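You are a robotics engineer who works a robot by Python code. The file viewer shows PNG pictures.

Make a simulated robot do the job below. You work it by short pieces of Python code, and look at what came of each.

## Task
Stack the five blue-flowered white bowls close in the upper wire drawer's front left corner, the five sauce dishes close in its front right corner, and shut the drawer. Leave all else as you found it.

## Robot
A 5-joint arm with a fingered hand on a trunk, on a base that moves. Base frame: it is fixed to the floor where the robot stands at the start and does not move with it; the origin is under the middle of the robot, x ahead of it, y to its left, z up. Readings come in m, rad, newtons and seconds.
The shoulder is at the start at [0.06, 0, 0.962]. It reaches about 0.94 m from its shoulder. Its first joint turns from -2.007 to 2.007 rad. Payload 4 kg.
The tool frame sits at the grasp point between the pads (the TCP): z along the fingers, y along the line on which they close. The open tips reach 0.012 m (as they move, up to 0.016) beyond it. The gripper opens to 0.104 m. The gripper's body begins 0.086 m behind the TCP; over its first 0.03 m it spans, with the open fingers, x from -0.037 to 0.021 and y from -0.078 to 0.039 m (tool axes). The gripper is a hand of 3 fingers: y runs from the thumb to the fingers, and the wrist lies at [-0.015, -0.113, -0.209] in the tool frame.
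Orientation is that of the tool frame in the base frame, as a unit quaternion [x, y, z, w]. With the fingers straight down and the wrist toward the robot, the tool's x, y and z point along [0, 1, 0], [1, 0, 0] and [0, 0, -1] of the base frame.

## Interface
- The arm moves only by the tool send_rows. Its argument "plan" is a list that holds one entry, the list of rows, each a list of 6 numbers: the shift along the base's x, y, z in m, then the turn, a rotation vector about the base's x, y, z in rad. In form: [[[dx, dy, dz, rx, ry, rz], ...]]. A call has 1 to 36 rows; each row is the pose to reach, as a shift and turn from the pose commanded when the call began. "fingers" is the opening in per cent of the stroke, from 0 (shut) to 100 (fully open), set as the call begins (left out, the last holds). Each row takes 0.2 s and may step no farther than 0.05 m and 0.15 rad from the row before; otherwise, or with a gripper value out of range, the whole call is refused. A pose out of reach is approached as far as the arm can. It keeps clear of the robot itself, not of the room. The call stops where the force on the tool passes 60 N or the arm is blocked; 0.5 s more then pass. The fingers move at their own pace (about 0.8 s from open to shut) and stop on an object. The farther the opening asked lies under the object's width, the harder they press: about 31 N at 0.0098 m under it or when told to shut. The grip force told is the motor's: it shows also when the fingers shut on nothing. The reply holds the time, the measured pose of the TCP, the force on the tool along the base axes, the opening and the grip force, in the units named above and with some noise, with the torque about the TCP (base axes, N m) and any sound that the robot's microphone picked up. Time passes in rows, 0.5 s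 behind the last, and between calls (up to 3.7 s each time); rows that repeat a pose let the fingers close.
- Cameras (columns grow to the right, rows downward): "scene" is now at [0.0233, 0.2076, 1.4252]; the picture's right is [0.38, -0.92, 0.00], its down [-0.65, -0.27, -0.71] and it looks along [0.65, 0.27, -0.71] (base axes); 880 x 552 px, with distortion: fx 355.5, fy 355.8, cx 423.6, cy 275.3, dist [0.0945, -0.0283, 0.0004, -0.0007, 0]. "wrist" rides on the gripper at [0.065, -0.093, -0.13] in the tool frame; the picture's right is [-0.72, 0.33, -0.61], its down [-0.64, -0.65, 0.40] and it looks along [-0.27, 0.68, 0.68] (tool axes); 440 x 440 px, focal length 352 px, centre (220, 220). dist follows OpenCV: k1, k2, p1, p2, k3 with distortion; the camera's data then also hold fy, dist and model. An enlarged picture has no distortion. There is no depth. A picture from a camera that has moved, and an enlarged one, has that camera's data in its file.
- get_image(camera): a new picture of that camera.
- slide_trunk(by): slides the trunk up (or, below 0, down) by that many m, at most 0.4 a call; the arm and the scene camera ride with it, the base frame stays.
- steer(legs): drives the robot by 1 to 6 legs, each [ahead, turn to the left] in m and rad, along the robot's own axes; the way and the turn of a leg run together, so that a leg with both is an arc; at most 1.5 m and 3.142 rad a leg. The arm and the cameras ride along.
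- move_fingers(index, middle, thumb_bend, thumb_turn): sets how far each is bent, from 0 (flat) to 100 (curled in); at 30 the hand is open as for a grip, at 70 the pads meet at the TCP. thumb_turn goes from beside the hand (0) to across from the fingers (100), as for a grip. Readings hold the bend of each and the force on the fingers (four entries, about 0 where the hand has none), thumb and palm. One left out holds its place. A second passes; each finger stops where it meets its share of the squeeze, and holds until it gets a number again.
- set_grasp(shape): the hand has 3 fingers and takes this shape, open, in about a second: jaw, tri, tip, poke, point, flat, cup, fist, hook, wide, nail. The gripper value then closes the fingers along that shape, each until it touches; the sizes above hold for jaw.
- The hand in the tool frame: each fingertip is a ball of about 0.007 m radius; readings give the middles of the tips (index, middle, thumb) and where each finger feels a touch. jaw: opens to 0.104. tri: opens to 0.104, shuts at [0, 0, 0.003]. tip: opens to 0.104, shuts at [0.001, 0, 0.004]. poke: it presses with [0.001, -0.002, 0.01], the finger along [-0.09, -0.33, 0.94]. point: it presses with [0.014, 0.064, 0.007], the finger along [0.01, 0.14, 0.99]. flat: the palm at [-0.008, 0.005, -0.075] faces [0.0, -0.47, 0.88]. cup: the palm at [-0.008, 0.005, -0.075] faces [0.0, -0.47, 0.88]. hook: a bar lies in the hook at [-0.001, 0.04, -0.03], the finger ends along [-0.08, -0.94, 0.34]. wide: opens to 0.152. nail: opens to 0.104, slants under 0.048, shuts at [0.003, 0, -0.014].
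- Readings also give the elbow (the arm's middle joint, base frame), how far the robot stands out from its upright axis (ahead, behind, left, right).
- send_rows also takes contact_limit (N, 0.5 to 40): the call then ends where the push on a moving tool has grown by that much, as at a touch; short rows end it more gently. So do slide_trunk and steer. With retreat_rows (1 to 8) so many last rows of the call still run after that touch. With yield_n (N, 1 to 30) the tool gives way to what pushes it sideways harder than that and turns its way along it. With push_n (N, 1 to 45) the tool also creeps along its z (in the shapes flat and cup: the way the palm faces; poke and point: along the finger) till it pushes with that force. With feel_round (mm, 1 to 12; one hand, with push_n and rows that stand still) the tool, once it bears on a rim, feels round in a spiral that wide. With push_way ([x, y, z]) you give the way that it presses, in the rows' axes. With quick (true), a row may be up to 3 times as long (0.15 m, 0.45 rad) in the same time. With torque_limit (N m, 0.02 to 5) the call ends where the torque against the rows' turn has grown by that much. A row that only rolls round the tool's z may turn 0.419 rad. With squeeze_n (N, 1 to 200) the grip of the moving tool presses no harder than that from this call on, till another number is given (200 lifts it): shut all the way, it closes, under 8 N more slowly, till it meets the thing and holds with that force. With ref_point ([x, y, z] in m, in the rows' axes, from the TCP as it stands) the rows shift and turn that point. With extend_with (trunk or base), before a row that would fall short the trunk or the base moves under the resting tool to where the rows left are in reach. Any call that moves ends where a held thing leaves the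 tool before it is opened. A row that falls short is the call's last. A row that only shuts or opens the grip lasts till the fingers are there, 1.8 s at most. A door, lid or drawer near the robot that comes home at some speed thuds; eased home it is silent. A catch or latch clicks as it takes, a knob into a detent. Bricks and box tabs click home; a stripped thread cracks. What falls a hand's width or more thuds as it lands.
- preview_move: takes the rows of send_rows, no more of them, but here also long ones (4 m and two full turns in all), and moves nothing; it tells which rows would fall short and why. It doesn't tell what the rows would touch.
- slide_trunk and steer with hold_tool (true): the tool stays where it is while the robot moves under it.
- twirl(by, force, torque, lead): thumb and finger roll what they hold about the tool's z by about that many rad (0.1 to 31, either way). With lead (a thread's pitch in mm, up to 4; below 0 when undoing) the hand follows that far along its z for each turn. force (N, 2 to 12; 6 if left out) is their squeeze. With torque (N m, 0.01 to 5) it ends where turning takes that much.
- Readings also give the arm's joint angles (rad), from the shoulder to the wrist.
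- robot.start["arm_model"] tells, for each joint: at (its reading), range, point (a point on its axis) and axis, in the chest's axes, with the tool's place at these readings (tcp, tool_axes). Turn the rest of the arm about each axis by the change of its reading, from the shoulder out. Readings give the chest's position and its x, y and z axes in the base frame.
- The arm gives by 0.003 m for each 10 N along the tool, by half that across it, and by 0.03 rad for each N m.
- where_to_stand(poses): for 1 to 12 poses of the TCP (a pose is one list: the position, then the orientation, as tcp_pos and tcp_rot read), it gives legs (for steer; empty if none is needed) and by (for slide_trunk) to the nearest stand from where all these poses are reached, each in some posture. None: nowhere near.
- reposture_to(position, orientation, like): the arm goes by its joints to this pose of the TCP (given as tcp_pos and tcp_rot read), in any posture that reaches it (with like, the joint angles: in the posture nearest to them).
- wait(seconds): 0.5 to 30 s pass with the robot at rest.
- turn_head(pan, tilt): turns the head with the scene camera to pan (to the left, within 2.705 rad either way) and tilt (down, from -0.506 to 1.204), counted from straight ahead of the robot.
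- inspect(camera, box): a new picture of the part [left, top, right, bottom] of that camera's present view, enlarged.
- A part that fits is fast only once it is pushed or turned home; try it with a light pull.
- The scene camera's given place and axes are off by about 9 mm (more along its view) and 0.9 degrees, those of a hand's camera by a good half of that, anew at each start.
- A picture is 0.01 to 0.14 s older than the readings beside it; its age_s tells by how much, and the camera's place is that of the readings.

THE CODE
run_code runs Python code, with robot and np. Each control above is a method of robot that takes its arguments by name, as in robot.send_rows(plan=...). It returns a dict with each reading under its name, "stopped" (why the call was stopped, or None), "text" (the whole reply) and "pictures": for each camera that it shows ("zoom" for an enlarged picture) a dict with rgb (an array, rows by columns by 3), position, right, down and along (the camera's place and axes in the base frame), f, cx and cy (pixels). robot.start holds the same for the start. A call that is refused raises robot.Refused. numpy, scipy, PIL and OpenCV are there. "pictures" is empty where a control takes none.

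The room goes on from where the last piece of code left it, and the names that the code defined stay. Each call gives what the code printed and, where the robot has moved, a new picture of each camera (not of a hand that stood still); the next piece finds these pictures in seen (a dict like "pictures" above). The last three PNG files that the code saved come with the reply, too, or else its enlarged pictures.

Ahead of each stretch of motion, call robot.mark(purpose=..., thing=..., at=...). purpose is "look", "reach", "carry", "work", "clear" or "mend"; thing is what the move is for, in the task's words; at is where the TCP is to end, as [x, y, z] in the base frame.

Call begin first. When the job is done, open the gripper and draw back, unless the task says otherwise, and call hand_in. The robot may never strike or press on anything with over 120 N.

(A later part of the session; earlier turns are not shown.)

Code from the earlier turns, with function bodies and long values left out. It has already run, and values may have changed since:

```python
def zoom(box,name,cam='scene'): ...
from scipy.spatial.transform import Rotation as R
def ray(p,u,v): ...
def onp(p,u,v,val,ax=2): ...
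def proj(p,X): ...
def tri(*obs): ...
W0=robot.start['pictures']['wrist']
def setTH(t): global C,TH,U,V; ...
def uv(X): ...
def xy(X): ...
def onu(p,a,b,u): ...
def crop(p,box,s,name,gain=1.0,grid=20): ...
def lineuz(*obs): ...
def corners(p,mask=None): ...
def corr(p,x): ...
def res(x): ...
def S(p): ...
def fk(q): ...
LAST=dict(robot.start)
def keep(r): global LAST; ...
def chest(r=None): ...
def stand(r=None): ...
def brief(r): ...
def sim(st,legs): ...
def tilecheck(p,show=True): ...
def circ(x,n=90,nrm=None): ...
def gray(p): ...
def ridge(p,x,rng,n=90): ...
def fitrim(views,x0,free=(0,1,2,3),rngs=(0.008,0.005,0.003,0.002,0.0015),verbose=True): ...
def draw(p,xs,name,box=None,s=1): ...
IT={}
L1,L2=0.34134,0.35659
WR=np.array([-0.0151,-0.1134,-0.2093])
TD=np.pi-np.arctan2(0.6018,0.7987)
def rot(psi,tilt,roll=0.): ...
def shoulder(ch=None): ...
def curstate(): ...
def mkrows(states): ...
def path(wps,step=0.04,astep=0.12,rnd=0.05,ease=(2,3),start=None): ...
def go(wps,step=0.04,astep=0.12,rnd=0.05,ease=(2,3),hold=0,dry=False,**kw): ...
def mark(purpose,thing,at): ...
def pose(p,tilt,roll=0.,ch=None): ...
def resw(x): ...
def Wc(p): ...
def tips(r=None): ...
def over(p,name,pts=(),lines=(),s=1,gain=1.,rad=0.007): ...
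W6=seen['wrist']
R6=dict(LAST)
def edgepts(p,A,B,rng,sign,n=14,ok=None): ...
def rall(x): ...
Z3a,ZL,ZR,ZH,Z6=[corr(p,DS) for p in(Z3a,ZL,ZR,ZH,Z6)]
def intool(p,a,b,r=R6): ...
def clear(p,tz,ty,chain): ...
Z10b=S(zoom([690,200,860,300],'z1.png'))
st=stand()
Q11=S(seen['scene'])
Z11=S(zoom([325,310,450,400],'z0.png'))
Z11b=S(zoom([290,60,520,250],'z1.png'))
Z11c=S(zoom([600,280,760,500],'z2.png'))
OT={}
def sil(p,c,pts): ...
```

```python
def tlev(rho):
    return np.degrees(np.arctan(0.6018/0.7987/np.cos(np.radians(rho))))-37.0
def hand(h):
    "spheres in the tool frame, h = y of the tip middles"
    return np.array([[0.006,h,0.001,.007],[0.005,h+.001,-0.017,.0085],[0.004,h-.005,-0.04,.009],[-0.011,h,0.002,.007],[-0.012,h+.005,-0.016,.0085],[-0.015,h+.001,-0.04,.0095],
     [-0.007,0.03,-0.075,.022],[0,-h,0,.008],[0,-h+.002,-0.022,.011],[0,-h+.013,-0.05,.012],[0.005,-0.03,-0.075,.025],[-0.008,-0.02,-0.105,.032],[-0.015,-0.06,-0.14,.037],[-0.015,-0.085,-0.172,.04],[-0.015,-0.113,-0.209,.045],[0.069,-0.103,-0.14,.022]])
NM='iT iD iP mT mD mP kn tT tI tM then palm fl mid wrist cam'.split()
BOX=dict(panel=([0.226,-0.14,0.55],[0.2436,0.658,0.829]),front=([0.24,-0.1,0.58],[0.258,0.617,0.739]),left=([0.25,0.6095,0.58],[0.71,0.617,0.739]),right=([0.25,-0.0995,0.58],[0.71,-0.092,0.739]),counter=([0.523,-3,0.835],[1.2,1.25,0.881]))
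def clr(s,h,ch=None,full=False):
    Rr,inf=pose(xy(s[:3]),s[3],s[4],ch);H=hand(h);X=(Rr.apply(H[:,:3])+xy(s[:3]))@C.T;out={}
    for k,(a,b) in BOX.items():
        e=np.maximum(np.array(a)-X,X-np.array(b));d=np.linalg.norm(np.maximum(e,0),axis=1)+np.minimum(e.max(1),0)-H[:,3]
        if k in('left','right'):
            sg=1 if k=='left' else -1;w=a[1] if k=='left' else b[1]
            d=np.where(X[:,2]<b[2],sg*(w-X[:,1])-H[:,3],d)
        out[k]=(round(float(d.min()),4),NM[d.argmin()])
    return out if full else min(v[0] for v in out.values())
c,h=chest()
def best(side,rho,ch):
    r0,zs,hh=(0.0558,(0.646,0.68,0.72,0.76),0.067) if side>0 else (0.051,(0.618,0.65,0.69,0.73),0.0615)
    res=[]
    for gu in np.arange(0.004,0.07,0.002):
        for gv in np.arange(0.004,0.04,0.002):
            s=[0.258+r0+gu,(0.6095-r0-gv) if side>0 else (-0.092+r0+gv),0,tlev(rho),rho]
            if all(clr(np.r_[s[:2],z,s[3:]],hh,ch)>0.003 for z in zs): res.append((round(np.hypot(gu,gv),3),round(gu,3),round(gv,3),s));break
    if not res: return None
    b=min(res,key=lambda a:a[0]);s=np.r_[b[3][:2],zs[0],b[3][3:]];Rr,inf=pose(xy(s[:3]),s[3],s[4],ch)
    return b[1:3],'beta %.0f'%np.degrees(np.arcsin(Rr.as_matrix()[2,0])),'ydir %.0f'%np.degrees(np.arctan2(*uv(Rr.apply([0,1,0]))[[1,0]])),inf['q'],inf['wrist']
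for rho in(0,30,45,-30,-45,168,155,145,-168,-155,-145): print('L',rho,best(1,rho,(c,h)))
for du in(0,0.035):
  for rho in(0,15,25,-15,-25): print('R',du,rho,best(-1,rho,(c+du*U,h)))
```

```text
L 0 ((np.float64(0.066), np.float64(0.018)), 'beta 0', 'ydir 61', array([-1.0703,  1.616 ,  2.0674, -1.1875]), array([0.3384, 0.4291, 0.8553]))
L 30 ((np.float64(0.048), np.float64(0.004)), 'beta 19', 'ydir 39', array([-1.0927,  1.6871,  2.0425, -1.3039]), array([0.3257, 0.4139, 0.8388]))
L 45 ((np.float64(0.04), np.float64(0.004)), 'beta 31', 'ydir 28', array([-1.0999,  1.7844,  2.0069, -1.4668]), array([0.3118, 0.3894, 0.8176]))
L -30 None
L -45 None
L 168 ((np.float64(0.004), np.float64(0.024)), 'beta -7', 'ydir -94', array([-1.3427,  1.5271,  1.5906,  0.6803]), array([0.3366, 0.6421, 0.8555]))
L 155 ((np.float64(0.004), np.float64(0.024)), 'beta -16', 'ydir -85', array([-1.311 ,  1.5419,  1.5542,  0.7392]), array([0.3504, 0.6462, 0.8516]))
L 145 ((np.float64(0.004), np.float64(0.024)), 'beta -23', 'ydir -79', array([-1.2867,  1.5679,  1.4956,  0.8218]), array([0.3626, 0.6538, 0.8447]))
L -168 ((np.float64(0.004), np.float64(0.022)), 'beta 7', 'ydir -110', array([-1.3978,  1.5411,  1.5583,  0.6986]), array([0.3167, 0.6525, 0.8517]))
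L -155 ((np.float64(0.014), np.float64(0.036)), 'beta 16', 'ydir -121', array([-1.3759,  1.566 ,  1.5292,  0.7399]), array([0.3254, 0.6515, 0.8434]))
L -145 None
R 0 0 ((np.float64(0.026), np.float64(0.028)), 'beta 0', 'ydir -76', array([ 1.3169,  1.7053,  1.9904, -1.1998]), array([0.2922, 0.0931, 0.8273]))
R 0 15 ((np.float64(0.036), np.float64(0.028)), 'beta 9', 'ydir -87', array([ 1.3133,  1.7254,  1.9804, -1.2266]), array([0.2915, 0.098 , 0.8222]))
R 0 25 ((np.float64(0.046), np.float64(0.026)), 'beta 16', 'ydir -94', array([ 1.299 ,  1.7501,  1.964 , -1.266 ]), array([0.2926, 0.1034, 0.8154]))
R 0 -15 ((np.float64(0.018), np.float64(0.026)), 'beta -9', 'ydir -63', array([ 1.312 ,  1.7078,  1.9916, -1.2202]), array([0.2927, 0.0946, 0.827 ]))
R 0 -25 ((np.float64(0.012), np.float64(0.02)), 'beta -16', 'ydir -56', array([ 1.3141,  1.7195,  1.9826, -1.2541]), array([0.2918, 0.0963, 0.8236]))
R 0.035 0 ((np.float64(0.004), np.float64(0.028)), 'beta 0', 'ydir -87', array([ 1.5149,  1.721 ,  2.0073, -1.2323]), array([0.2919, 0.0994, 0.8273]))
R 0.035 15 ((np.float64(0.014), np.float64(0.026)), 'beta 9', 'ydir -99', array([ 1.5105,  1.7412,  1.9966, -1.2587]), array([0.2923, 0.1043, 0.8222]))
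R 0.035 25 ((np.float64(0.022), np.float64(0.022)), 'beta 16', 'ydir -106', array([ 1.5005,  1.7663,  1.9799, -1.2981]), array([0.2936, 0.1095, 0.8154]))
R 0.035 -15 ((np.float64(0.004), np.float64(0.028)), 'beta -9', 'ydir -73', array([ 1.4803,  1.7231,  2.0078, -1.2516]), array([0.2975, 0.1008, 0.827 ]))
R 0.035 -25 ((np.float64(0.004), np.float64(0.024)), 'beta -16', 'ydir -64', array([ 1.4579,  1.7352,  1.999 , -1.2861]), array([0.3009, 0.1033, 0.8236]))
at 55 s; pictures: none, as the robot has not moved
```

```python
def qs(st): return np.array([np.r_[pose(xy(s[:3]),s[3],s[4])[1]['q'],pose(xy(s[:3]),s[3],s[4])[1]['D']] for s in st])
def okq(st):
    q=qs(st);bad=(np.abs(q[:,0])>1.94)|(q[:,1]<-0.31)|(q[:,1]>2.7)|(q[:,2]>2.562)|(q[:,4]>0.6955)|(np.abs(q[:,3])>2.0)|(np.abs(np.array(st)[:,4])>171.5)
    if bad.any(): print('BAD',np.where(bad)[0],q[bad])
    return not bad.any()
def prev(st):
    t=robot.preview_move(plan=[mkrows(st)])['text'];print(t.split('\nfingertips')[0])
BS=np.array([0.322,0.532])
b=IT['B1']
print('left corner');prev([[b[0],b[1],1.03,tlev(12),12],[0.5,0.6,1.08,-37,-78],[BS[0]+.02,BS[1],0.95,tlev(-168),-168],[*BS,0.8,tlev(-168),-168],[*BS,0.646,tlev(-168),-168]])
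print('right corner');prev([[0.75,-0.05,1.0,tlev(-15),-15],[0.36,-0.05,1.0,tlev(-15),-15],[0.33,-0.015,0.85,tlev(-15),-15],[0.33,-0.015,0.7,tlev(-15),-15],[0.33,-0.015,0.618,tlev(-15),-15]])
wp=[[0.70,0.56,1.22,45,6],[b[0],b[1],1.04,tlev(12),12],[b[0],b[1],0.975,tlev(12),12]]
st=path(wp,step=0.045,astep=0.135,rnd=0.06);print(len(st),okq(st));prev(st)
```

```text
left corner
would fall short: row 1, 2, 3, 4, 5 (row 1: joint 3 at its end (1 is at the shoulder); short by 0.625 m and 1.92 rad; another posture of the arm reaches the last pose; with extend_with the robot looks for a place from which the rows are in reach)
right corner
would fall short: row 1, 2, 3, 4, 5 (row 1: joint 3 at its end (1 is at the shoulder); short by 0.561 m and 1.833 rad; another posture of the arm reaches the last pose; with extend_with the robot looks for a place from which the rows are in reach)
BAD [1 2 3 4 5 6 7] [[-0.0676 -0.0424  2.5719 -1.7869  0.2679]
 [-0.1287 -0.0529  2.6063 -1.7033  0.2568]
 [-0.189  -0.0567  2.6276 -1.6124  0.2498]
 [-0.2481 -0.0531  2.6358 -1.5146  0.2472]
 [-0.3058 -0.0411  2.6304 -1.4104  0.2489]
 [-0.3617 -0.0198  2.6113 -1.3001  0.2552]
 [-0.4157  0.0115  2.5779 -1.1841  0.2659]]
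20 False
would fall short: row 2, 3, 4, 5, 6, 7, 8, 9, 10, 11, 12, 13, 14, 15, 16, 17, 18, 19, 20 (row 2: joint 3 at its end (1 is at the shoulder); short by 0.009 m and 0.035 rad; another posture of the arm reaches the last pose; with extend_with the robot looks for a place from which the rows are in reach)
at 55 s; pictures: scene, wrist
```

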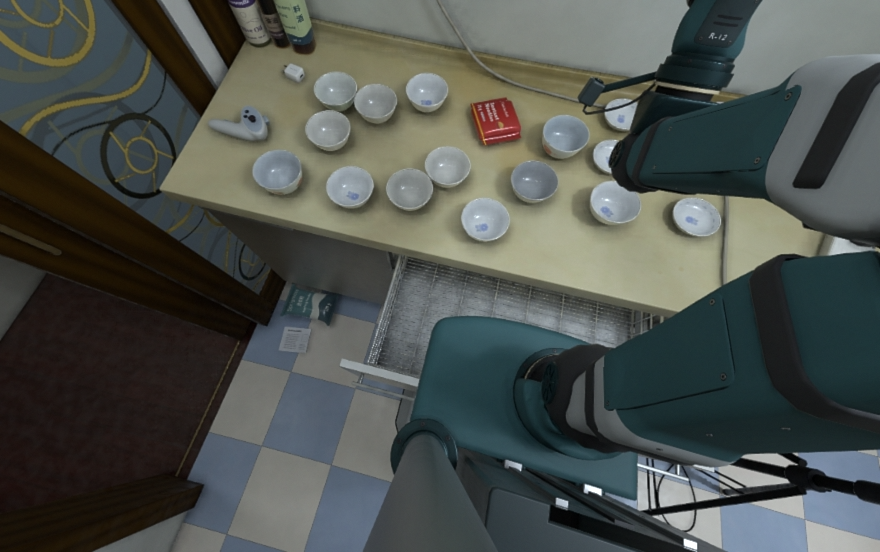

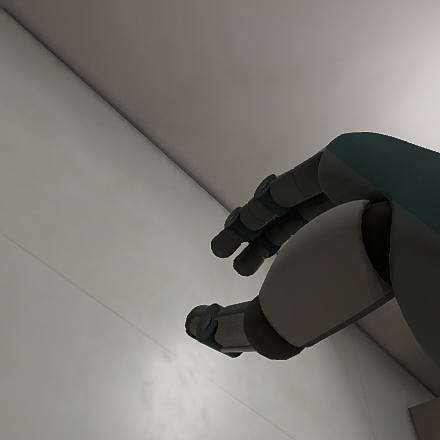

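```python
def s2j(s):
    inf=pose(xy(s[:3]),s[3],s[4])[1];return np.r_[inf['q'],np.radians(s[4])]
def j2s(j):
    sh,h=shoulder();psi=h-j[0];a2=j[1]+0.109;a4=a2+j[2]-0.217;t=np.degrees(TD-j[1]-j[2]-j[3]);ro=np.degrees(j[4])
    a=L1*np.sin(a2)+L2*np.sin(a4);w=sh+[a*np.cos(psi),a*np.sin(psi),L1*np.cos(a2)+L2*np.cos(a4)]
    return np.r_[uv(w-rot(psi,t,ro).apply(WR)),t,ro]
def jline(a,b,n=6):
    A,B=s2j(np.array(a,float)),s2j(np.array(b,float));return [j2s(A+(B-A)*t) for t in np.linspace(0,1,n+1)[1:]]
up=[b[0],b[1],1.06,tlev(12),12]
wp=jline(curstate(),up)+[[b[0],b[1],0.975,tlev(12),12]]
st=path(wp,step=0.045,astep=0.135,rnd=0.06);print(len(st),okq(st));prev(st)
pre=list(st[::3])+[st[-1]]
def flip(a,b,n=8):
    "states from a to b (u,v,z,rho) with a level grip rolled by 180 degrees, least tilt of the load"
    i0=np.radians(tlev(a[3])+37);out=[]
    for t in np.linspace(0,1,n+1):
        p=np.array(a[:3])*(1-t)+np.array(b[:3])*t
        out.append(np.r_[p,np.degrees(np.arctan(np.tan(i0)*np.cos(np.pi*t)))-37,a[3]+(b[3]-a[3])*t])
    return out
print('left corner');prev(pre+flip([b[0],b[1],1.05,12],[BS[0]+.03,BS[1],1.0,-168],10)+[[*BS,z,tlev(-168),-168] for z in(0.9,0.8,0.7,0.646)])
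print('right corner');prev(pre+[[0.75,0.4,1.05,0,0],[0.75,-0.05,1.0,tlev(-15),-15],[0.55,-0.1,1.0,tlev(-15),-15],[0.38,-0.12,0.98,tlev(-15),-15]]+[[0.33,v,z,tlev(-15),-15] for v,z in((-0.06,0.9),(-0.015,0.8),(-0.015,0.75),(-0.015,0.7),(-0.015,0.66),(-0.015,0.618))])
```

```text
21 True
every row is in reach
left corner
would fall short: row 15 (row 15: the arm can't take that pose from this posture; short by 0.031 m and 5.061 rad; another posture of the arm reaches the last pose; with extend_with the robot looks for a place from which the rows are in reach)
right corner
would fall short: row 13, 14 (row 13: joint 3 at its end (1 is at the shoulder); short by 0.058 m and 0.052 rad; another posture of the arm reaches the last pose; with extend_with the robot looks for a place from which the rows are in reach)
at 55 s; pictures: scene, wrist
```

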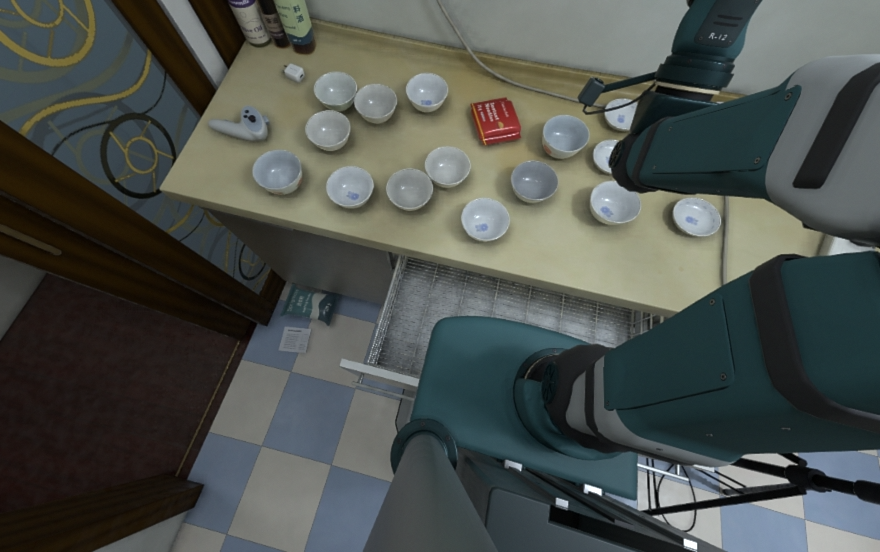

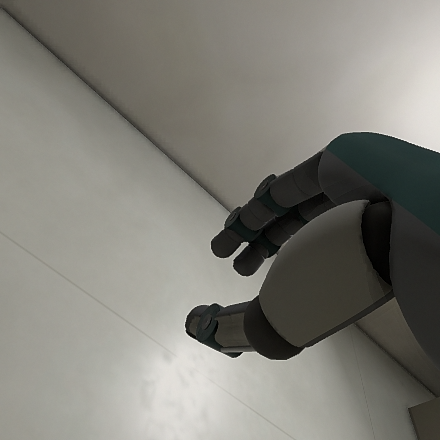

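```python
def mkrows(states):
    p0=np.array(LAST['tcp_pos']);R0=R.from_quat(LAST['tcp_rot']);rows=[];pv=np.zeros(3)
    for s in states:
        p=xy(s[:3]);Rr,_=pose(p,s[3],s[4]);rv=(Rr*R0.inv()).as_rotvec();n=np.linalg.norm(rv)
        if n>1:
            alt=rv*(n-2*np.pi)/n
            if np.linalg.norm(alt-pv)<np.linalg.norm(rv-pv): rv=alt
        pv=rv;rows.append([float(v) for v in np.r_[p-p0,rv]])
    return rows
prev(pre+flip([b[0],b[1],1.05,12],[BS[0]+.03,BS[1],1.0,-168],10)+[[*BS,z,tlev(-168),-168] for z in(0.9,0.8,0.7,0.646)])
mark('reach','blue-flowered bowl 1',[b[0],b[1],0.931])
brief(robot.set_grasp(shape='wide'))
wp=jline(curstate(),up)+[[b[0],b[1],0.965,tlev(12),12]]
r=go(wp,step=0.045,astep=0.135,rnd=0.06,fingers=88)
print(r['fingertips'],r['bend'])
Wp=Wc(robot.get_image(camera='wrist')['pictures']['wrist'])
x=fitrim([Wp],b,free=(0,1,2),rngs=(0.004,0.003,0.002,0.001));print(x-b)
draw(Wp,[b],'a.png',s=2);over(Wp,'b.png',tips(),s=2)
```

```text
would fall short: row 19 (row 19: the arm can't take that pose from this posture; short by 0.023 m and 0.349 rad; another posture of the arm reaches the last pose; with extend_with the robot looks for a place from which the rows are in reach)
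t 55.6 stop None | tcp uvz [0.6877 0.282  1.479 ] tilt 106.4 F [ 0.7  0.3 -0.4] T [-0.    0.02 -0.01] w 0.148 g 0.1 ff [0.0, 0.0, 0.1, 0.0, 0.0, 0.0] q [-0.005, -0.03, 0.0, 2.527, 0.0, -1.861, -0.002] stand [ 0.1887  0.2656  1.2317 -0.1427]
t 60.3 stop None | tcp uvz [0.6246 0.7445 0.9651] tilt 7.2 F [-0.4 -0.1  0.1] T [ 0.01 -0.   -0.02] w 0.1342 g 0.0 ff [0.1, 0.0, 0.1, 0.0, 0.0, 0.0] q [-0.871, 0.777, 0.0, 1.791, 0.0, -0.082, 0.206] stand [ 0.1888  0.2657  1.2317 -0.1427]
   >> joints allow a turn about the tool's z of: [0.0, 0.0]
[[0.0064, 0.0737, -0.0069], [-0.0113, 0.0743, -0.006], [0.0003, -0.0732, -0.0075]] [21.0, 22.0, 0.0, 100.0]
   fit [0.6238 0.7467 0.9394 0.0546] n [66] med 0.1
[-0.0006  0.0029  0.0005  0.    ]
at 60 s; pictures: scene, wrist, a.png, b.png
```

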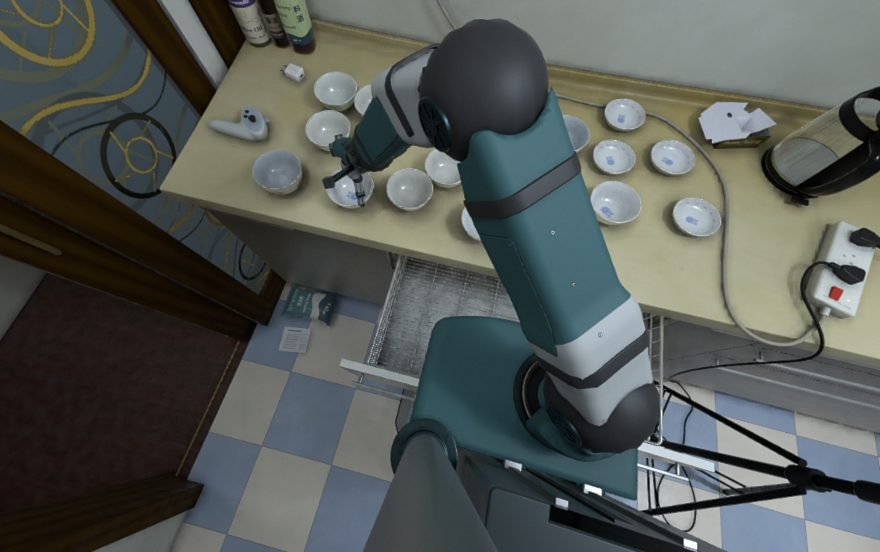

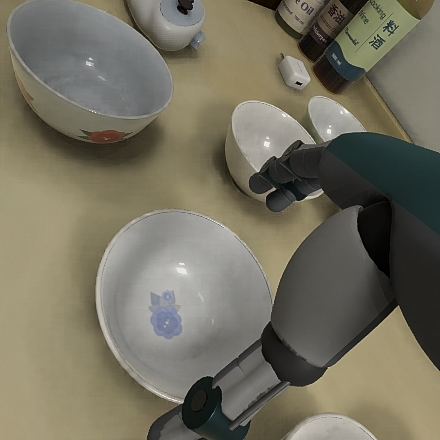

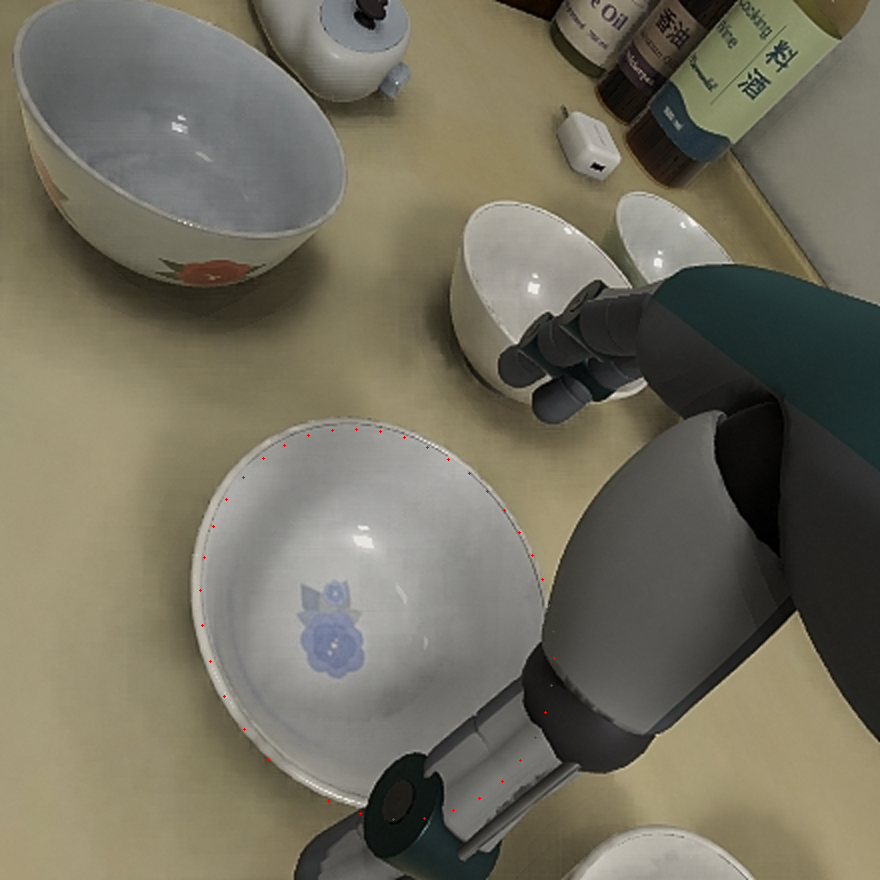

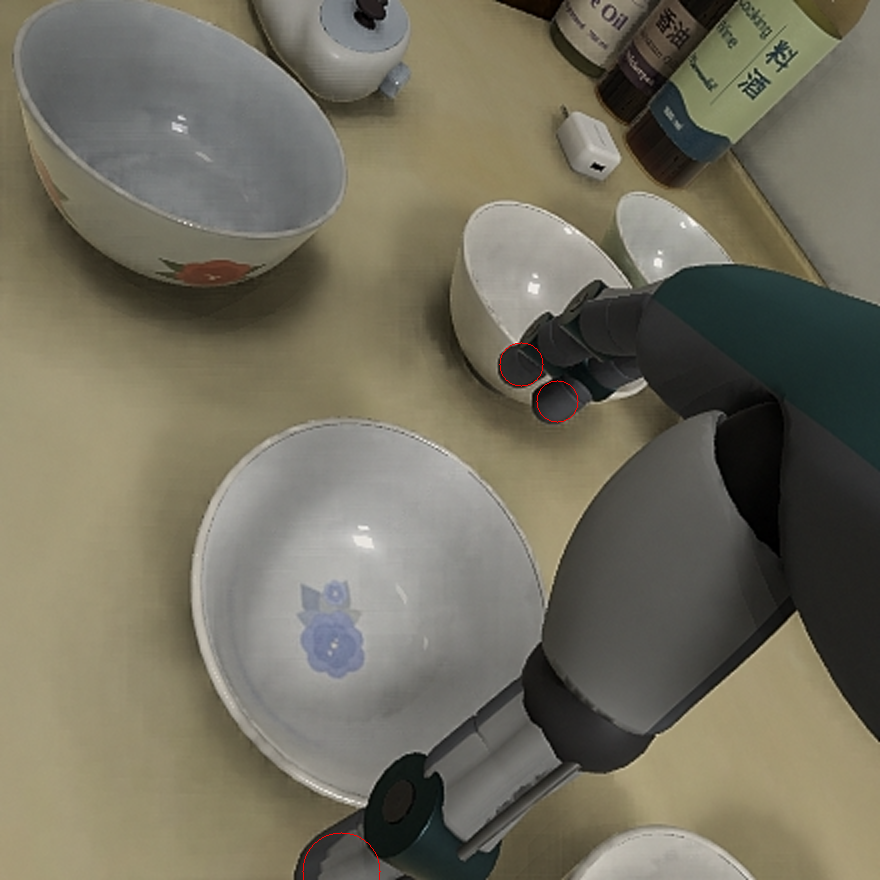

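```python
R12=dict(LAST);W12=Wp
Z12=S(zoom([300,120,410,220],'z0.png'))
for nm,p,rr,pts in(('wide.134',W12,R12,dict(thIP=(199,398),iDIP=(270,166),iPIP=(292,148))),('jaw.104',Wc(W0),robot.start,dict(thIP=(186,365),iDIP=(248,190),iPIP=(270,178))),('jaw.029',Wc(W6),R6,dict(thIP=(206,320),iDIP=(232.5,217),iPIP=(264,185.5)))):
    print(nm,rr['fingertips'])
    for k,a in pts.items():
        o,d=intool(p,*a,rr);tp=np.array(rr['fingertips'][2 if k[0]=='t' else 0]);out=[]
        for x in((0.009,0.011,0.013) if k[0]=='t' else (0.013,0.015)):
            X=o+d*(x-o[0])/d[0];out.append((X.round(4).tolist(),round(float(np.hypot(*(X-tp)[1:])),4),round(float(np.degrees(np.arctan2(abs(X[1])-abs(tp[1]),tp[2]-X[2]))))))
        print('  ',k,out)
crop(W0,(130,130,330,440),3,'a.png',1.6,10)
```

```text
wide.134 [[0.0064, 0.0737, -0.0069], [-0.0113, 0.0743, -0.006], [0.0003, -0.0732, -0.0075]]
   thIP [([0.009, -0.0661, -0.0319], 0.0254, -16), ([0.011, -0.0673, -0.0353], 0.0284, -12), ([0.013, -0.0685, -0.0387], 0.0315, -9)]
   iDIP [([0.013, 0.0678, -0.024], 0.0181, -19), ([0.015, 0.0617, -0.0279], 0.0242, -30)]
   iPIP [([0.013, 0.0709, -0.0403], 0.0336, -5), ([0.015, 0.0647, -0.0436], 0.0378, -14)]
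jaw.104 [[0.0056, 0.0581, 0.0024], [-0.011, 0.0597, 0.0042], [0.0007, -0.059, 0.0015]]
   thIP [([0.009, -0.0533, -0.0125], 0.0151, -22), ([0.011, -0.0549, -0.0164], 0.0184, -13), ([0.013, -0.0566, -0.0203], 0.0219, -6)]
   iDIP [([0.013, 0.0566, -0.0074], 0.0099, -9), ([0.015, 0.051, -0.0117], 0.0158, -27)]
   iPIP [([0.013, 0.0523, -0.0272], 0.0302, -11), ([0.015, 0.0468, -0.0309], 0.0351, -19)]
jaw.029 [[0.0061, 0.0214, 0.0043], [-0.0109, 0.0212, 0.0026], [-0.0003, -0.0223, 0.0024]]
   thIP [([0.009, -0.0343, -0.0168], 0.0226, 32), ([0.011, -0.0366, -0.0207], 0.0271, 32), ([0.013, -0.0389, -0.0245], 0.0316, 32)]
   iDIP [([0.013, 0.033, -0.0065], 0.0158, 47), ([0.015, 0.0281, -0.011], 0.0167, 24)]
   iPIP [([0.013, 0.0463, -0.0269], 0.0399, 39), ([0.015, 0.041, -0.0307], 0.0401, 29)]
at 60 s; pictures: z0.png, a.png
```

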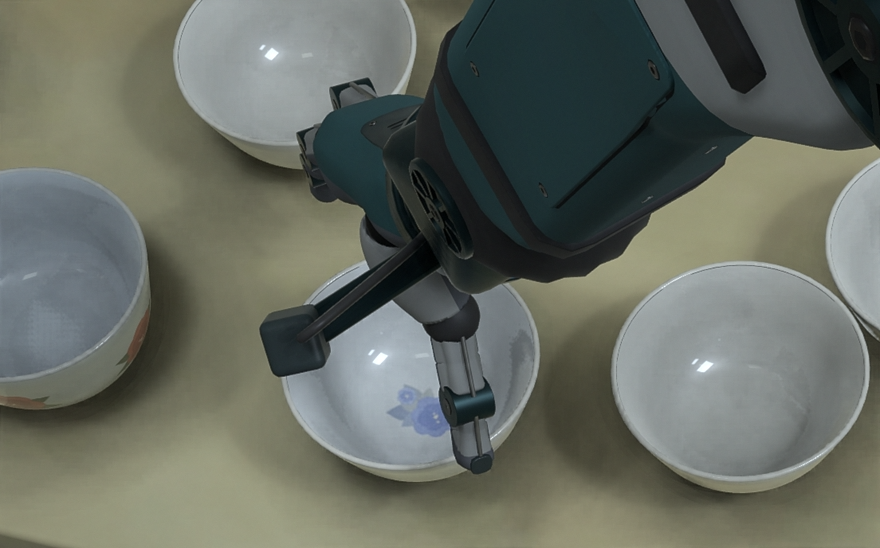

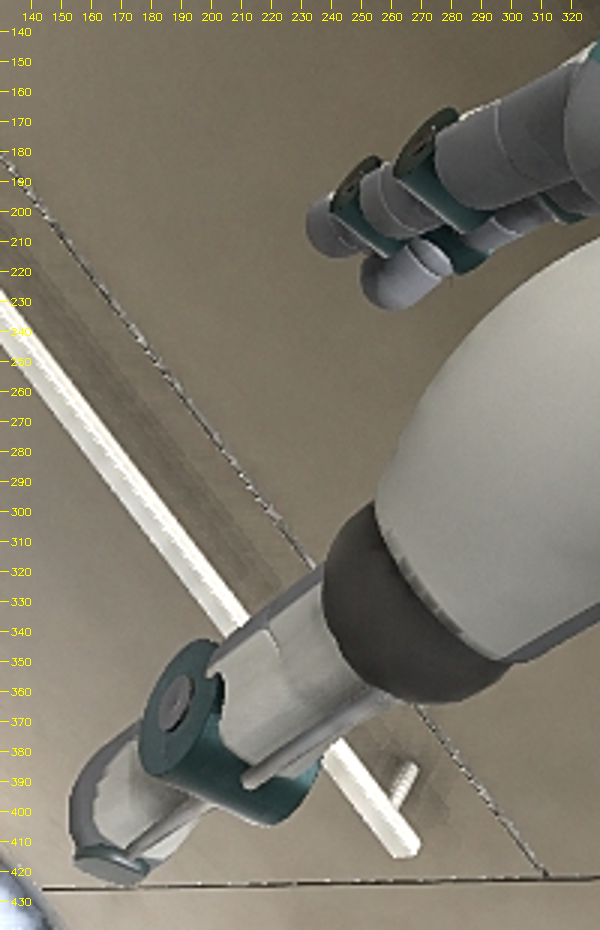

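```python
for r0,r1 in((12,-168),(-12,168)):
    wp=[[b[0],b[1],0.99,tlev(r0),r0]]+flip([b[0]-0.01,b[1]-0.01,1.03,r0],[BS[0]+.04,BS[1]-0.02,0.97,r1],10)+[[BS[0]+.02,BS[1]-0.015,0.8,tlev(r1),r1]]
    st=path(wp,step=0.045,astep=0.14,rnd=0.03);print(r0,len(st),okq(st),np.linalg.norm(np.array(mkrows(st))[:,3:],axis=1).max());prev(st[-36:])
```

```text
12 34 True 3.5683944412430826
every row is in reach
-12 33 True 2.5045902116692447
every row is in reach
at 60 s; pictures: scene, wrist
```

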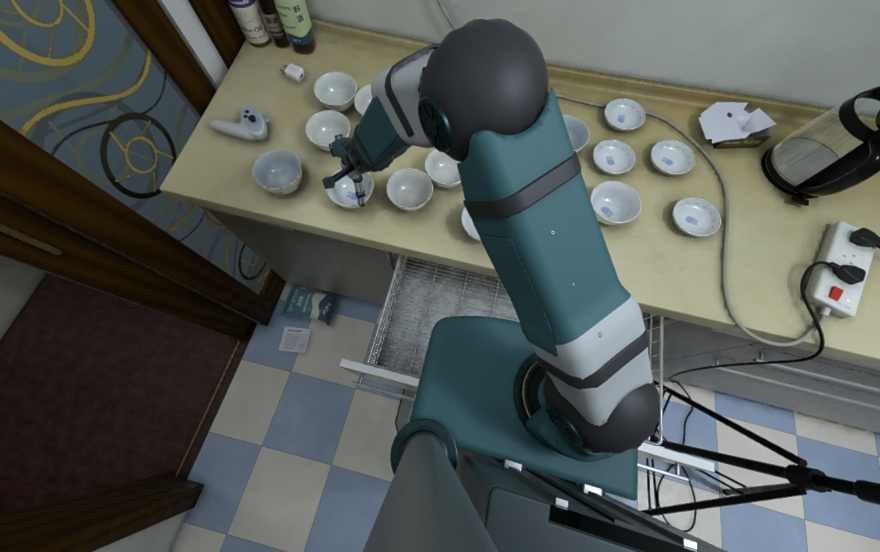

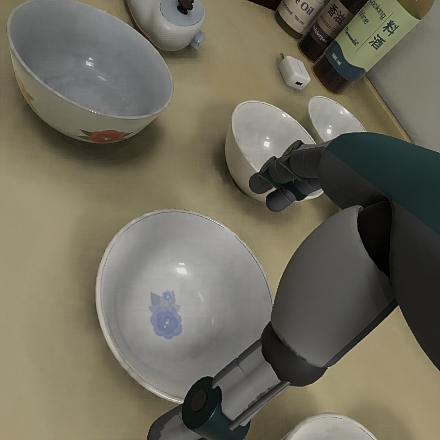

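```python
def at(cen,rho,off,dt=0.):
    "state that puts the tool point off at cen (u,v,z)"
    t=tlev(rho)+dt;p=xy(cen[:3])
    for _ in range(3): p=xy(cen[:3])-pose(p,t,rho)[0].apply(off)
    return np.r_[uv(p),t,rho]
OFFB=np.array([-0.001,0,-0.012])
g=at([0.624,0.746,0.939],12,OFFB);print(g)
go([g],step=0.012,ease=(0,2))
r=go([g],hold=3,fingers=0,squeeze_n=12)
print(r['fingertips'],r['bend'])
def inhand(r0=0.0545,guess=None,name='a.png',extra=()):
    "rim of the held piece in the tool frame, from the wrist picture"
    Wp=Wc(robot.get_image(camera='wrist')['pictures']['wrist']);Rt=R.from_quat(LAST['tcp_rot']);p=np.array(LAST['tcp_pos'])
    off,nt=guess
    n=uv(Rt.apply(nt));ax=np.cross([0,0,1],n);rv=ax/max(np.linalg.norm(ax),1e-9)*np.arccos(np.clip(n[2],-1,1))
    x=fitrim([Wp],np.r_[uv(p+Rt.apply(off)),r0,rv[:2]],free=(0,1,2,4,5),rngs=(0.004,0.003,0.002,0.0012,0.001))
    n=R.from_rotvec([x[4],x[5],0]).apply([0,0,1]);o=Rt.inv().apply(xy(x[:3])-p);nt2=Rt.inv().apply(xy(n))
    print('   in hand: centre',o,'normal',nt2,'tilt in room %.1f deg'%np.degrees(np.arccos(n[2])),np.degrees(x[4:]).round(1))
    draw(Wp,[x]+list(extra),name,s=2);return (o,nt2),x,Wp
def upin(): return R.from_quat(LAST['tcp_rot']).inv().apply([0,0,1])
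G,x,Wp=inhand(guess=(OFFB,upin()))
```

```text
[ 0.6224  0.7479  0.9272  0.6073 12.    ]
t 61.7 stop None | tcp uvz [0.6229 0.7466 0.9261] tilt 7.2 F [ 0.1 -0.4  0.6] T [-0.02 -0.03 -0.03] w 0.1342 g 0.0 ff [0.1, 0.1, 0.0, 0.0, 0.0, 0.1] q [-0.878, 0.867, 0.0, 1.759, 0.0, -0.141, 0.211] stand [ 0.1887  0.2659  1.2317 -0.1427]
   >> joints allow a turn about the tool's z of: [0.0, 0.0]
t 63.0 stop None | tcp uvz [0.6213 0.7478 0.9288] tilt 7.4 F [0.4 0.4 0.6] T [-0.03  0.05 -0.03] w 0.1193 g 0.1 ff [0.3, 0.0, 0.0, 0.0, 0.0, 0.0] q [-0.88, 0.864, 0.0, 1.759, 0.0, -0.14, 0.213] stand [ 0.1888  0.2658  1.2317 -0.1427]
   >> mean force: [0.08, 0.17, 0.26]
   >> joints allow a turn about the tool's z of: [0.0, 0.0]
[[0.0058, 0.0633, -0.0005], [-0.0116, 0.0581, 0.0044], [-0.0011, -0.0717, -0.0053]] [29.0, 31.0, 0.0, 100.0]
   fit [0.6217 0.744  0.9397 0.0545 0.0035 0.0111] n [54] med 0.11
   in hand: centre [-0.0017 -0.0022 -0.0112] normal [ 0.1185  0.0045 -0.9929] tilt in room 0.7 deg [0.2 0.6]
at 64 s; pictures: scene, wrist, a.png
```

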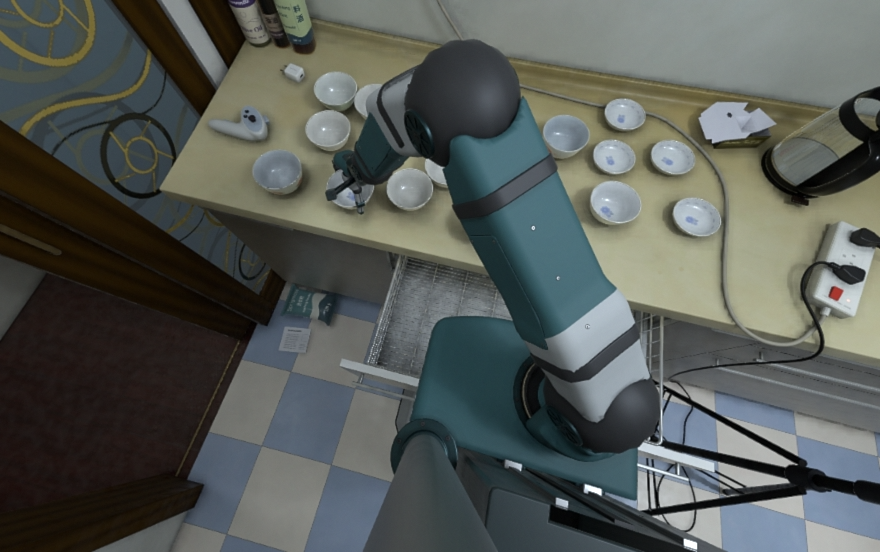

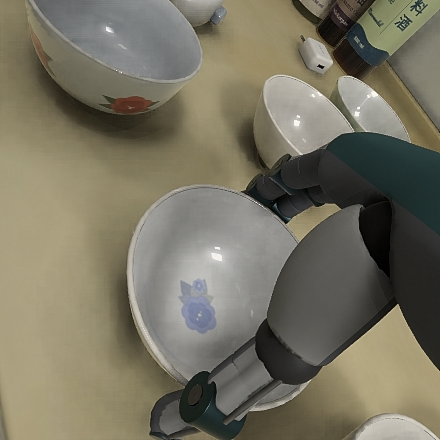

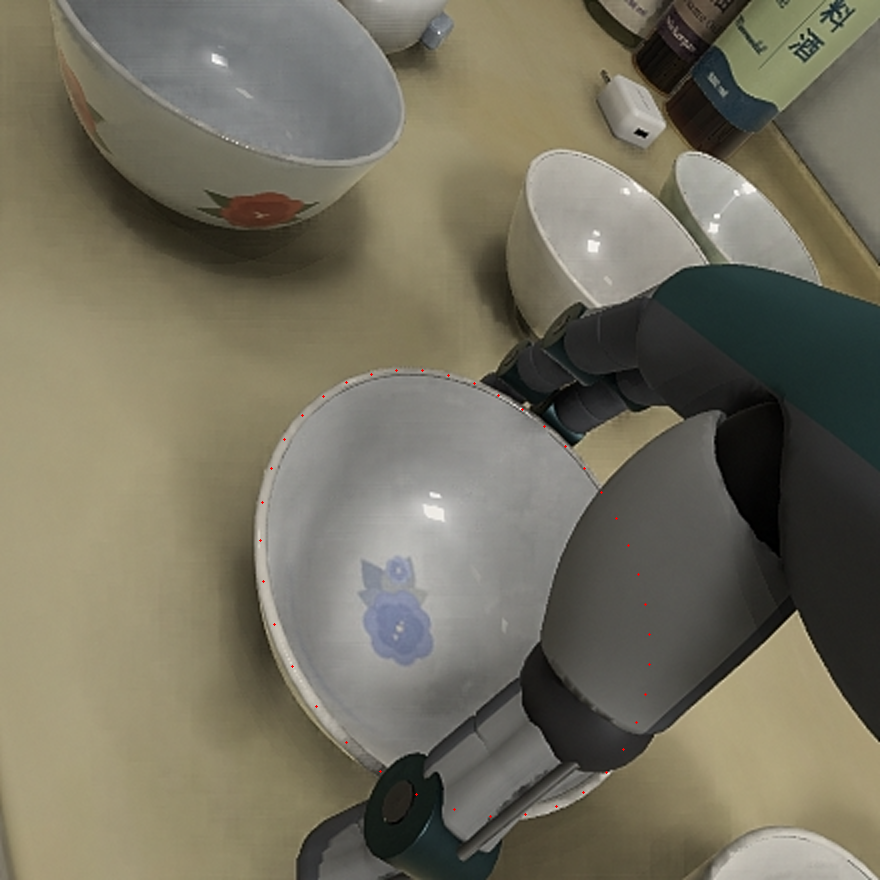

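```python
r=brief(robot.wait(seconds=0.5));print(r['fingertips'],r['bend'])
G,x,Wp=inhand(guess=G)
```

```text
t 64.2 stop None | tcp uvz [0.6209 0.748  0.9292] tilt 7.3 F [ 0.1 -0.7  1.9] T [-0.03  0.05  0.01] w 0.1096 g 11.8 ff [6.8, 5.1, 0.1, 0.0, 11.9, 0.0] q [-0.881, 0.864, 0.0, 1.759, 0.0, -0.138, 0.215] stand [ 0.1886  0.2656  1.2317 -0.1482]
   >> mean force: [-0.21, -0.87, 1.17]
   >> touch: [[0.0054, 0.0535, -0.0109], [-0.01, 0.0476, 0.0021], [0.0003, -0.0571, -0.0113]]
[[0.007, 0.059, 0.0007], [-0.0113, 0.0522, 0.0043], [0.0013, -0.062, -0.0014]] [32.0, 35.0, 38.0, 97.0]
   fit [ 0.621   0.7464  0.9393  0.0545 -0.0063  0.0028] n [61] med 0.09
   in hand: centre [-0.0001 -0.001  -0.0102] normal [ 0.1306  0.0026 -0.9914] tilt in room 0.4 deg [-0.4  0.2]
at 64 s; pictures: scene, wrist, a.png
```

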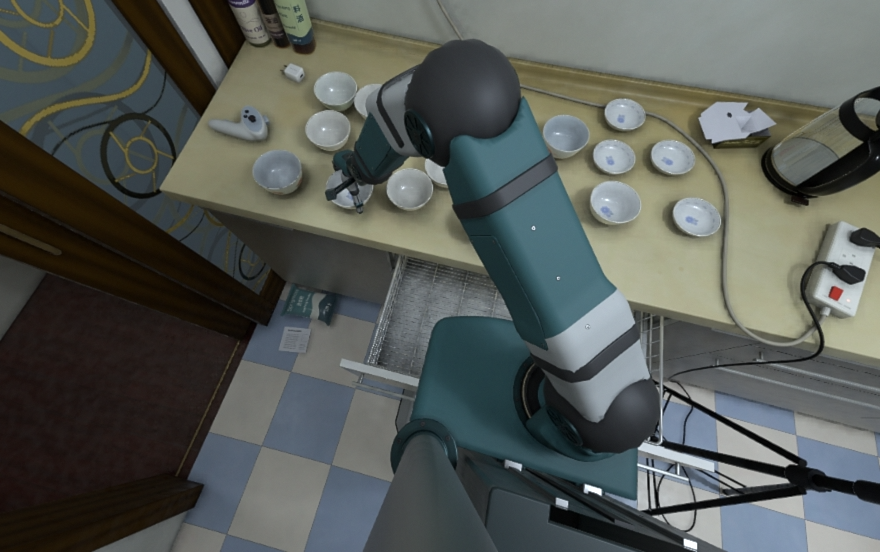

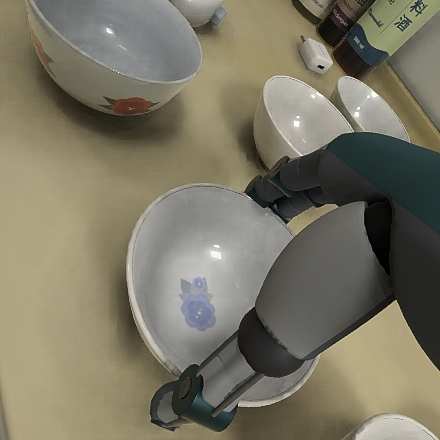

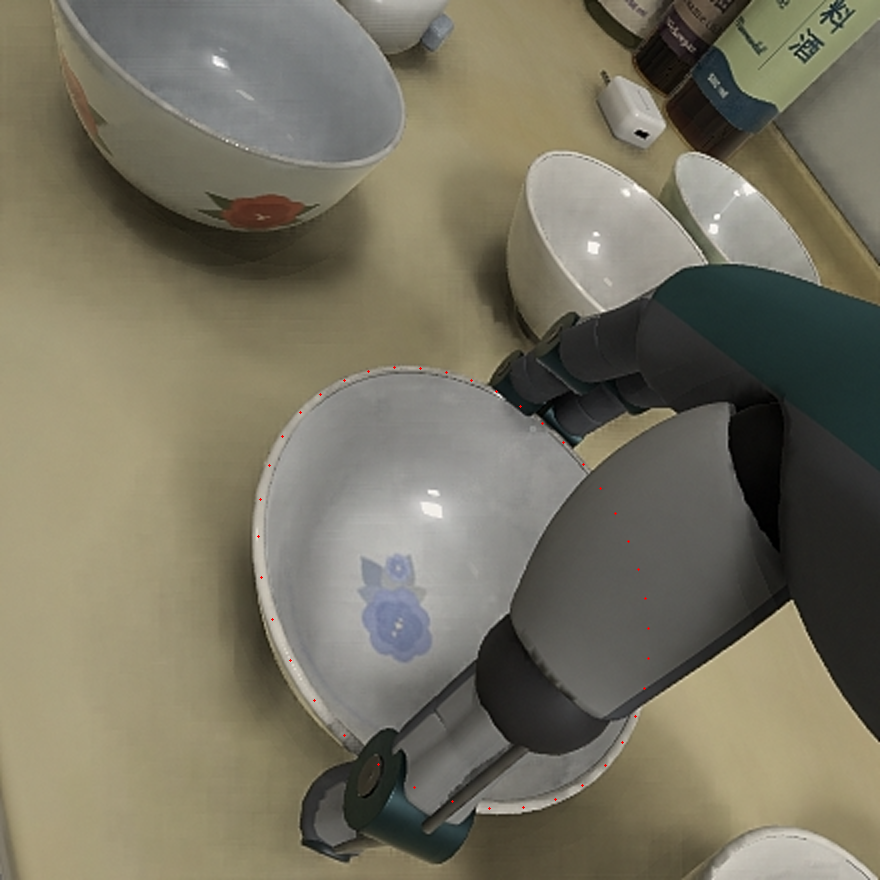

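```python
CMD=None
def mkrows(states):
    if CMD is None: p0=np.array(LAST['tcp_pos']);R0=R.from_quat(LAST['tcp_rot'])
    else: p0,R0=CMD[:2]
    rows=[];pv=np.zeros(3)
    for s in states:
        p=xy(s[:3]);Rr,_=pose(p,s[3],s[4]);rv=(Rr*R0.inv()).as_rotvec();n=np.linalg.norm(rv)
        if n>1:
            alt=rv*(n-2*np.pi)/n
            if np.linalg.norm(alt-pv)<np.linalg.norm(rv-pv): rv=alt
        pv=rv;rows.append([float(v) for v in np.r_[p-p0,rv]])
    return rows
def run(st,**kw):
    global CMD
    st=np.array(st);assert len(st)<=36,len(st);assert okq(st)
    r=brief(robot.send_rows(plan=[mkrows(st)],**kw))
    e=uv(r['tcp_pos'])-st[-1][:3];Rr=pose(xy(st[-1][:3]),*st[-1][3:])[0]
    print('   err',e,'rot',np.degrees(uv((R.from_quat(r['tcp_rot'])*Rr.inv()).as_rotvec())).round(2))
    CMD=None
    return r
def go(wps,step=0.04,astep=0.12,rnd=0.05,ease=(2,3),hold=0,**kw):
    st=path(wps,step,astep,rnd,ease);return run(np.vstack([st]+[st[-1:]]*hold),**kw)
def still(n=1,**kw):
    r=brief(robot.send_rows(plan=[[[0.]*6]*n],**kw));return r
s0=curstate()
mark('carry','blue-flowered bowl 1',[*BS,0.645])
r=go([[s0[0],s0[1],1.01,tlev(12),12]],step=0.022,ease=(3,1),hold=2)
print(r['fingertips'])
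G,x,Wp=inhand(guess=G)
```

```text
t 66.0 stop None | tcp uvz [0.623  0.7483 1.0085] tilt 7.4 F [-0.2  0.2 -2.5] T [ 0.01 -0.01  0.03] w 0.1096 g 12.4 ff [5.6, 4.6, 0.1, 0.1, 9.9, 0.0] q [-0.88, 0.682, 0.0, 1.798, 0.0, 0.005, 0.213] stand [ 0.1888  0.2658  1.2317 -0.1427]
   >> mean force: [0.27, -0.15, -1.31]
   >> touch: [[0.0058, 0.0536, -0.0102], [-0.01, 0.0469, 0.0021], [-0.0016, -0.0576, -0.0112]]
   >> joints allow a turn about the tool's z of: [0.0, 0.0]
   err [ 0.0022  0.0003 -0.0015] rot [-0.    0.13 -0.19]
[[0.0063, 0.0576, 0.0017], [-0.0113, 0.0522, 0.0043], [-0.0017, -0.0628, -0.0014]]
   fit [ 0.6217  0.745   1.0216  0.0545 -0.0278 -0.0147] n [58] med 0.08
   in hand: centre [-0.     -0.0032 -0.0132] normal [ 0.1586  0.0051 -0.9873] tilt in room 1.8 deg [-1.6 -0.8]
at 66 s; pictures: scene, wrist, a.png
```

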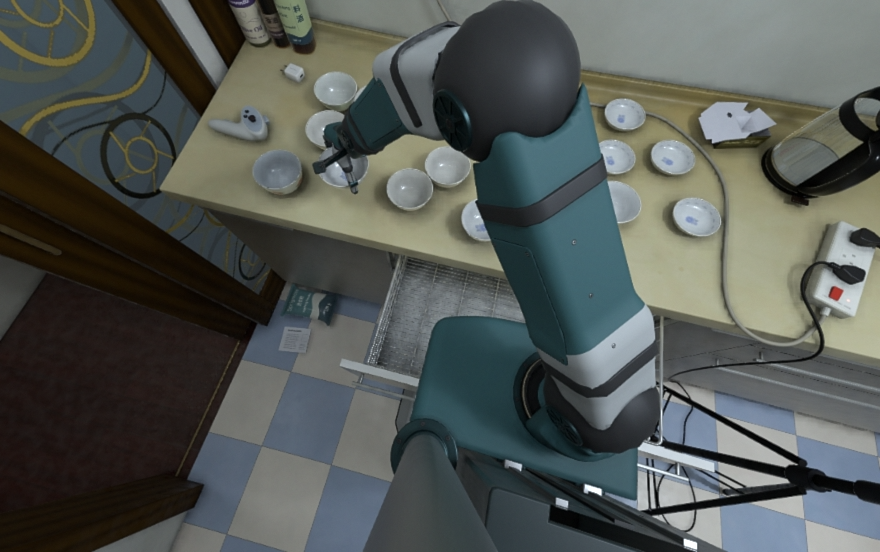

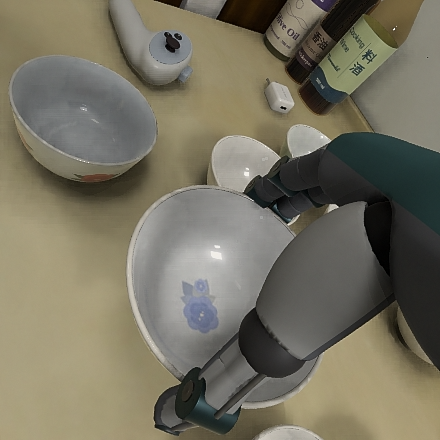

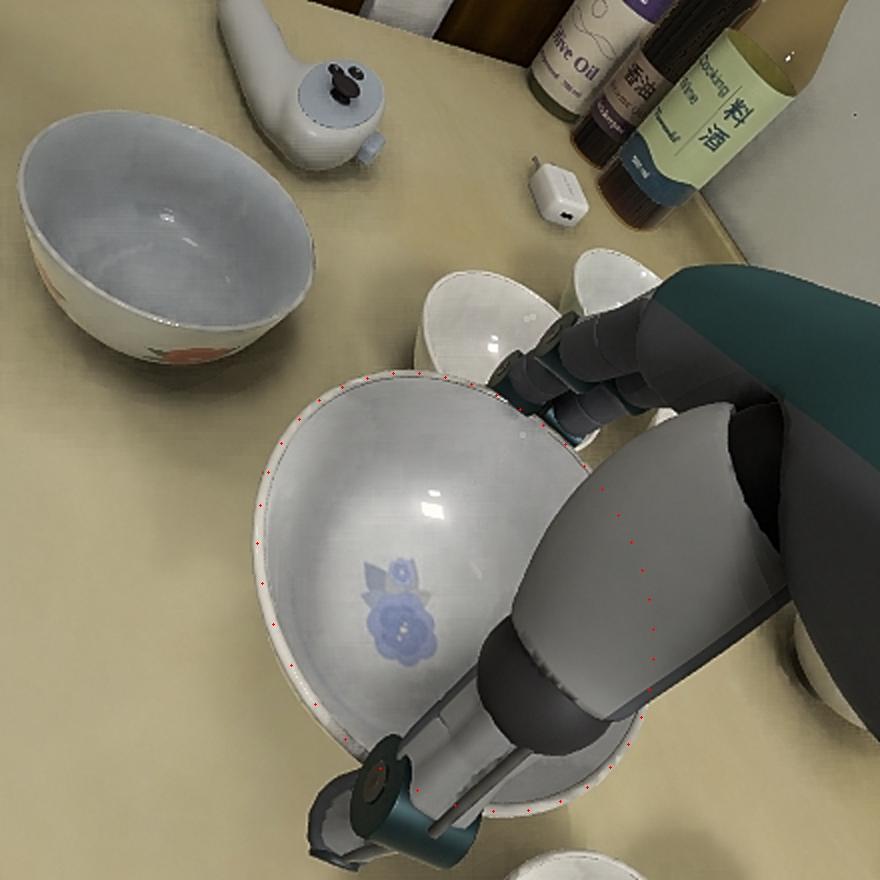

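```python
s0=curstate();RP=-168
wp=flip([s0[0]-0.005,s0[1]-0.005,1.025,12],[BS[0]+.04,BS[1]-0.015,0.99,RP],10)[1:]+[[BS[0]+.018,BS[1]-0.012,0.88,tlev(RP),RP],[BS[0]+.012,BS[1]-0.01,0.78,tlev(RP),RP]]
st=path(wp,step=0.04,astep=0.135,rnd=0.03,ease=(2,3));print(len(st),min(clr(s,0.063) for s in st));prev(st)
r=run(st)
print(r['fingertips'])
G,x,Wp=inhand(guess=G)
ln=[([0.2545,0.35,0.735],[0.2545,0.613,0.735]),([0.2545,0.613,0.735],[0.5,0.613,0.735]),([0.2545,0.612,0.597],[0.5,0.612,0.597]),([0.2545,0.35,0.597],[0.2545,0.613,0.597]),([0.2436,0.35,0.829],[0.2436,0.657,0.829]),([0.26,0.512,0.591],[0.5,0.512,0.591])]
over(Wp,'b.png',(),ln,s=2,gain=1.3)
```

```text
36 0.0373
every row is in reach
t 73.8 stop None | tcp uvz [0.3331 0.5227 0.7802] tilt 7.4 F [ 0.3  0.1 -1.3] T [ 0.   -0.02  0.  ] w 0.1034 g 11.7 ff [5.6, 4.4, 0.0, 0.1, 9.3, 0.1] q [-1.34, 1.152, 0.0, 1.913, 0.0, 0.74, -2.932] stand [ 0.1887  0.2658  1.2317 -0.1427]
   >> touch: [[0.0062, 0.0518, -0.0096], [-0.0103, 0.0461, 0.0032], [-0.0005, -0.0582, -0.011]]
   >> joints allow a turn about the tool's z of: [0.0, 0.0]
   err [-0.0009  0.0007  0.0002] rot [-0.33  0.06  0.36]
[[0.0065, 0.0571, 0.0027], [-0.0112, 0.051, 0.005], [-0.0005, -0.064, -0.0015]]
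   fit [ 0.3306  0.5286  0.7918  0.0545 -0.0029 -0.0107] n [59] med 0.08
   in hand: centre [-0.0031 -0.0044 -0.0122] normal [ 0.1172  0.0072 -0.9931] tilt in room 0.6 deg [-0.2 -0.6]
at 74 s; pictures: scene, wrist, a.png, b.png
```

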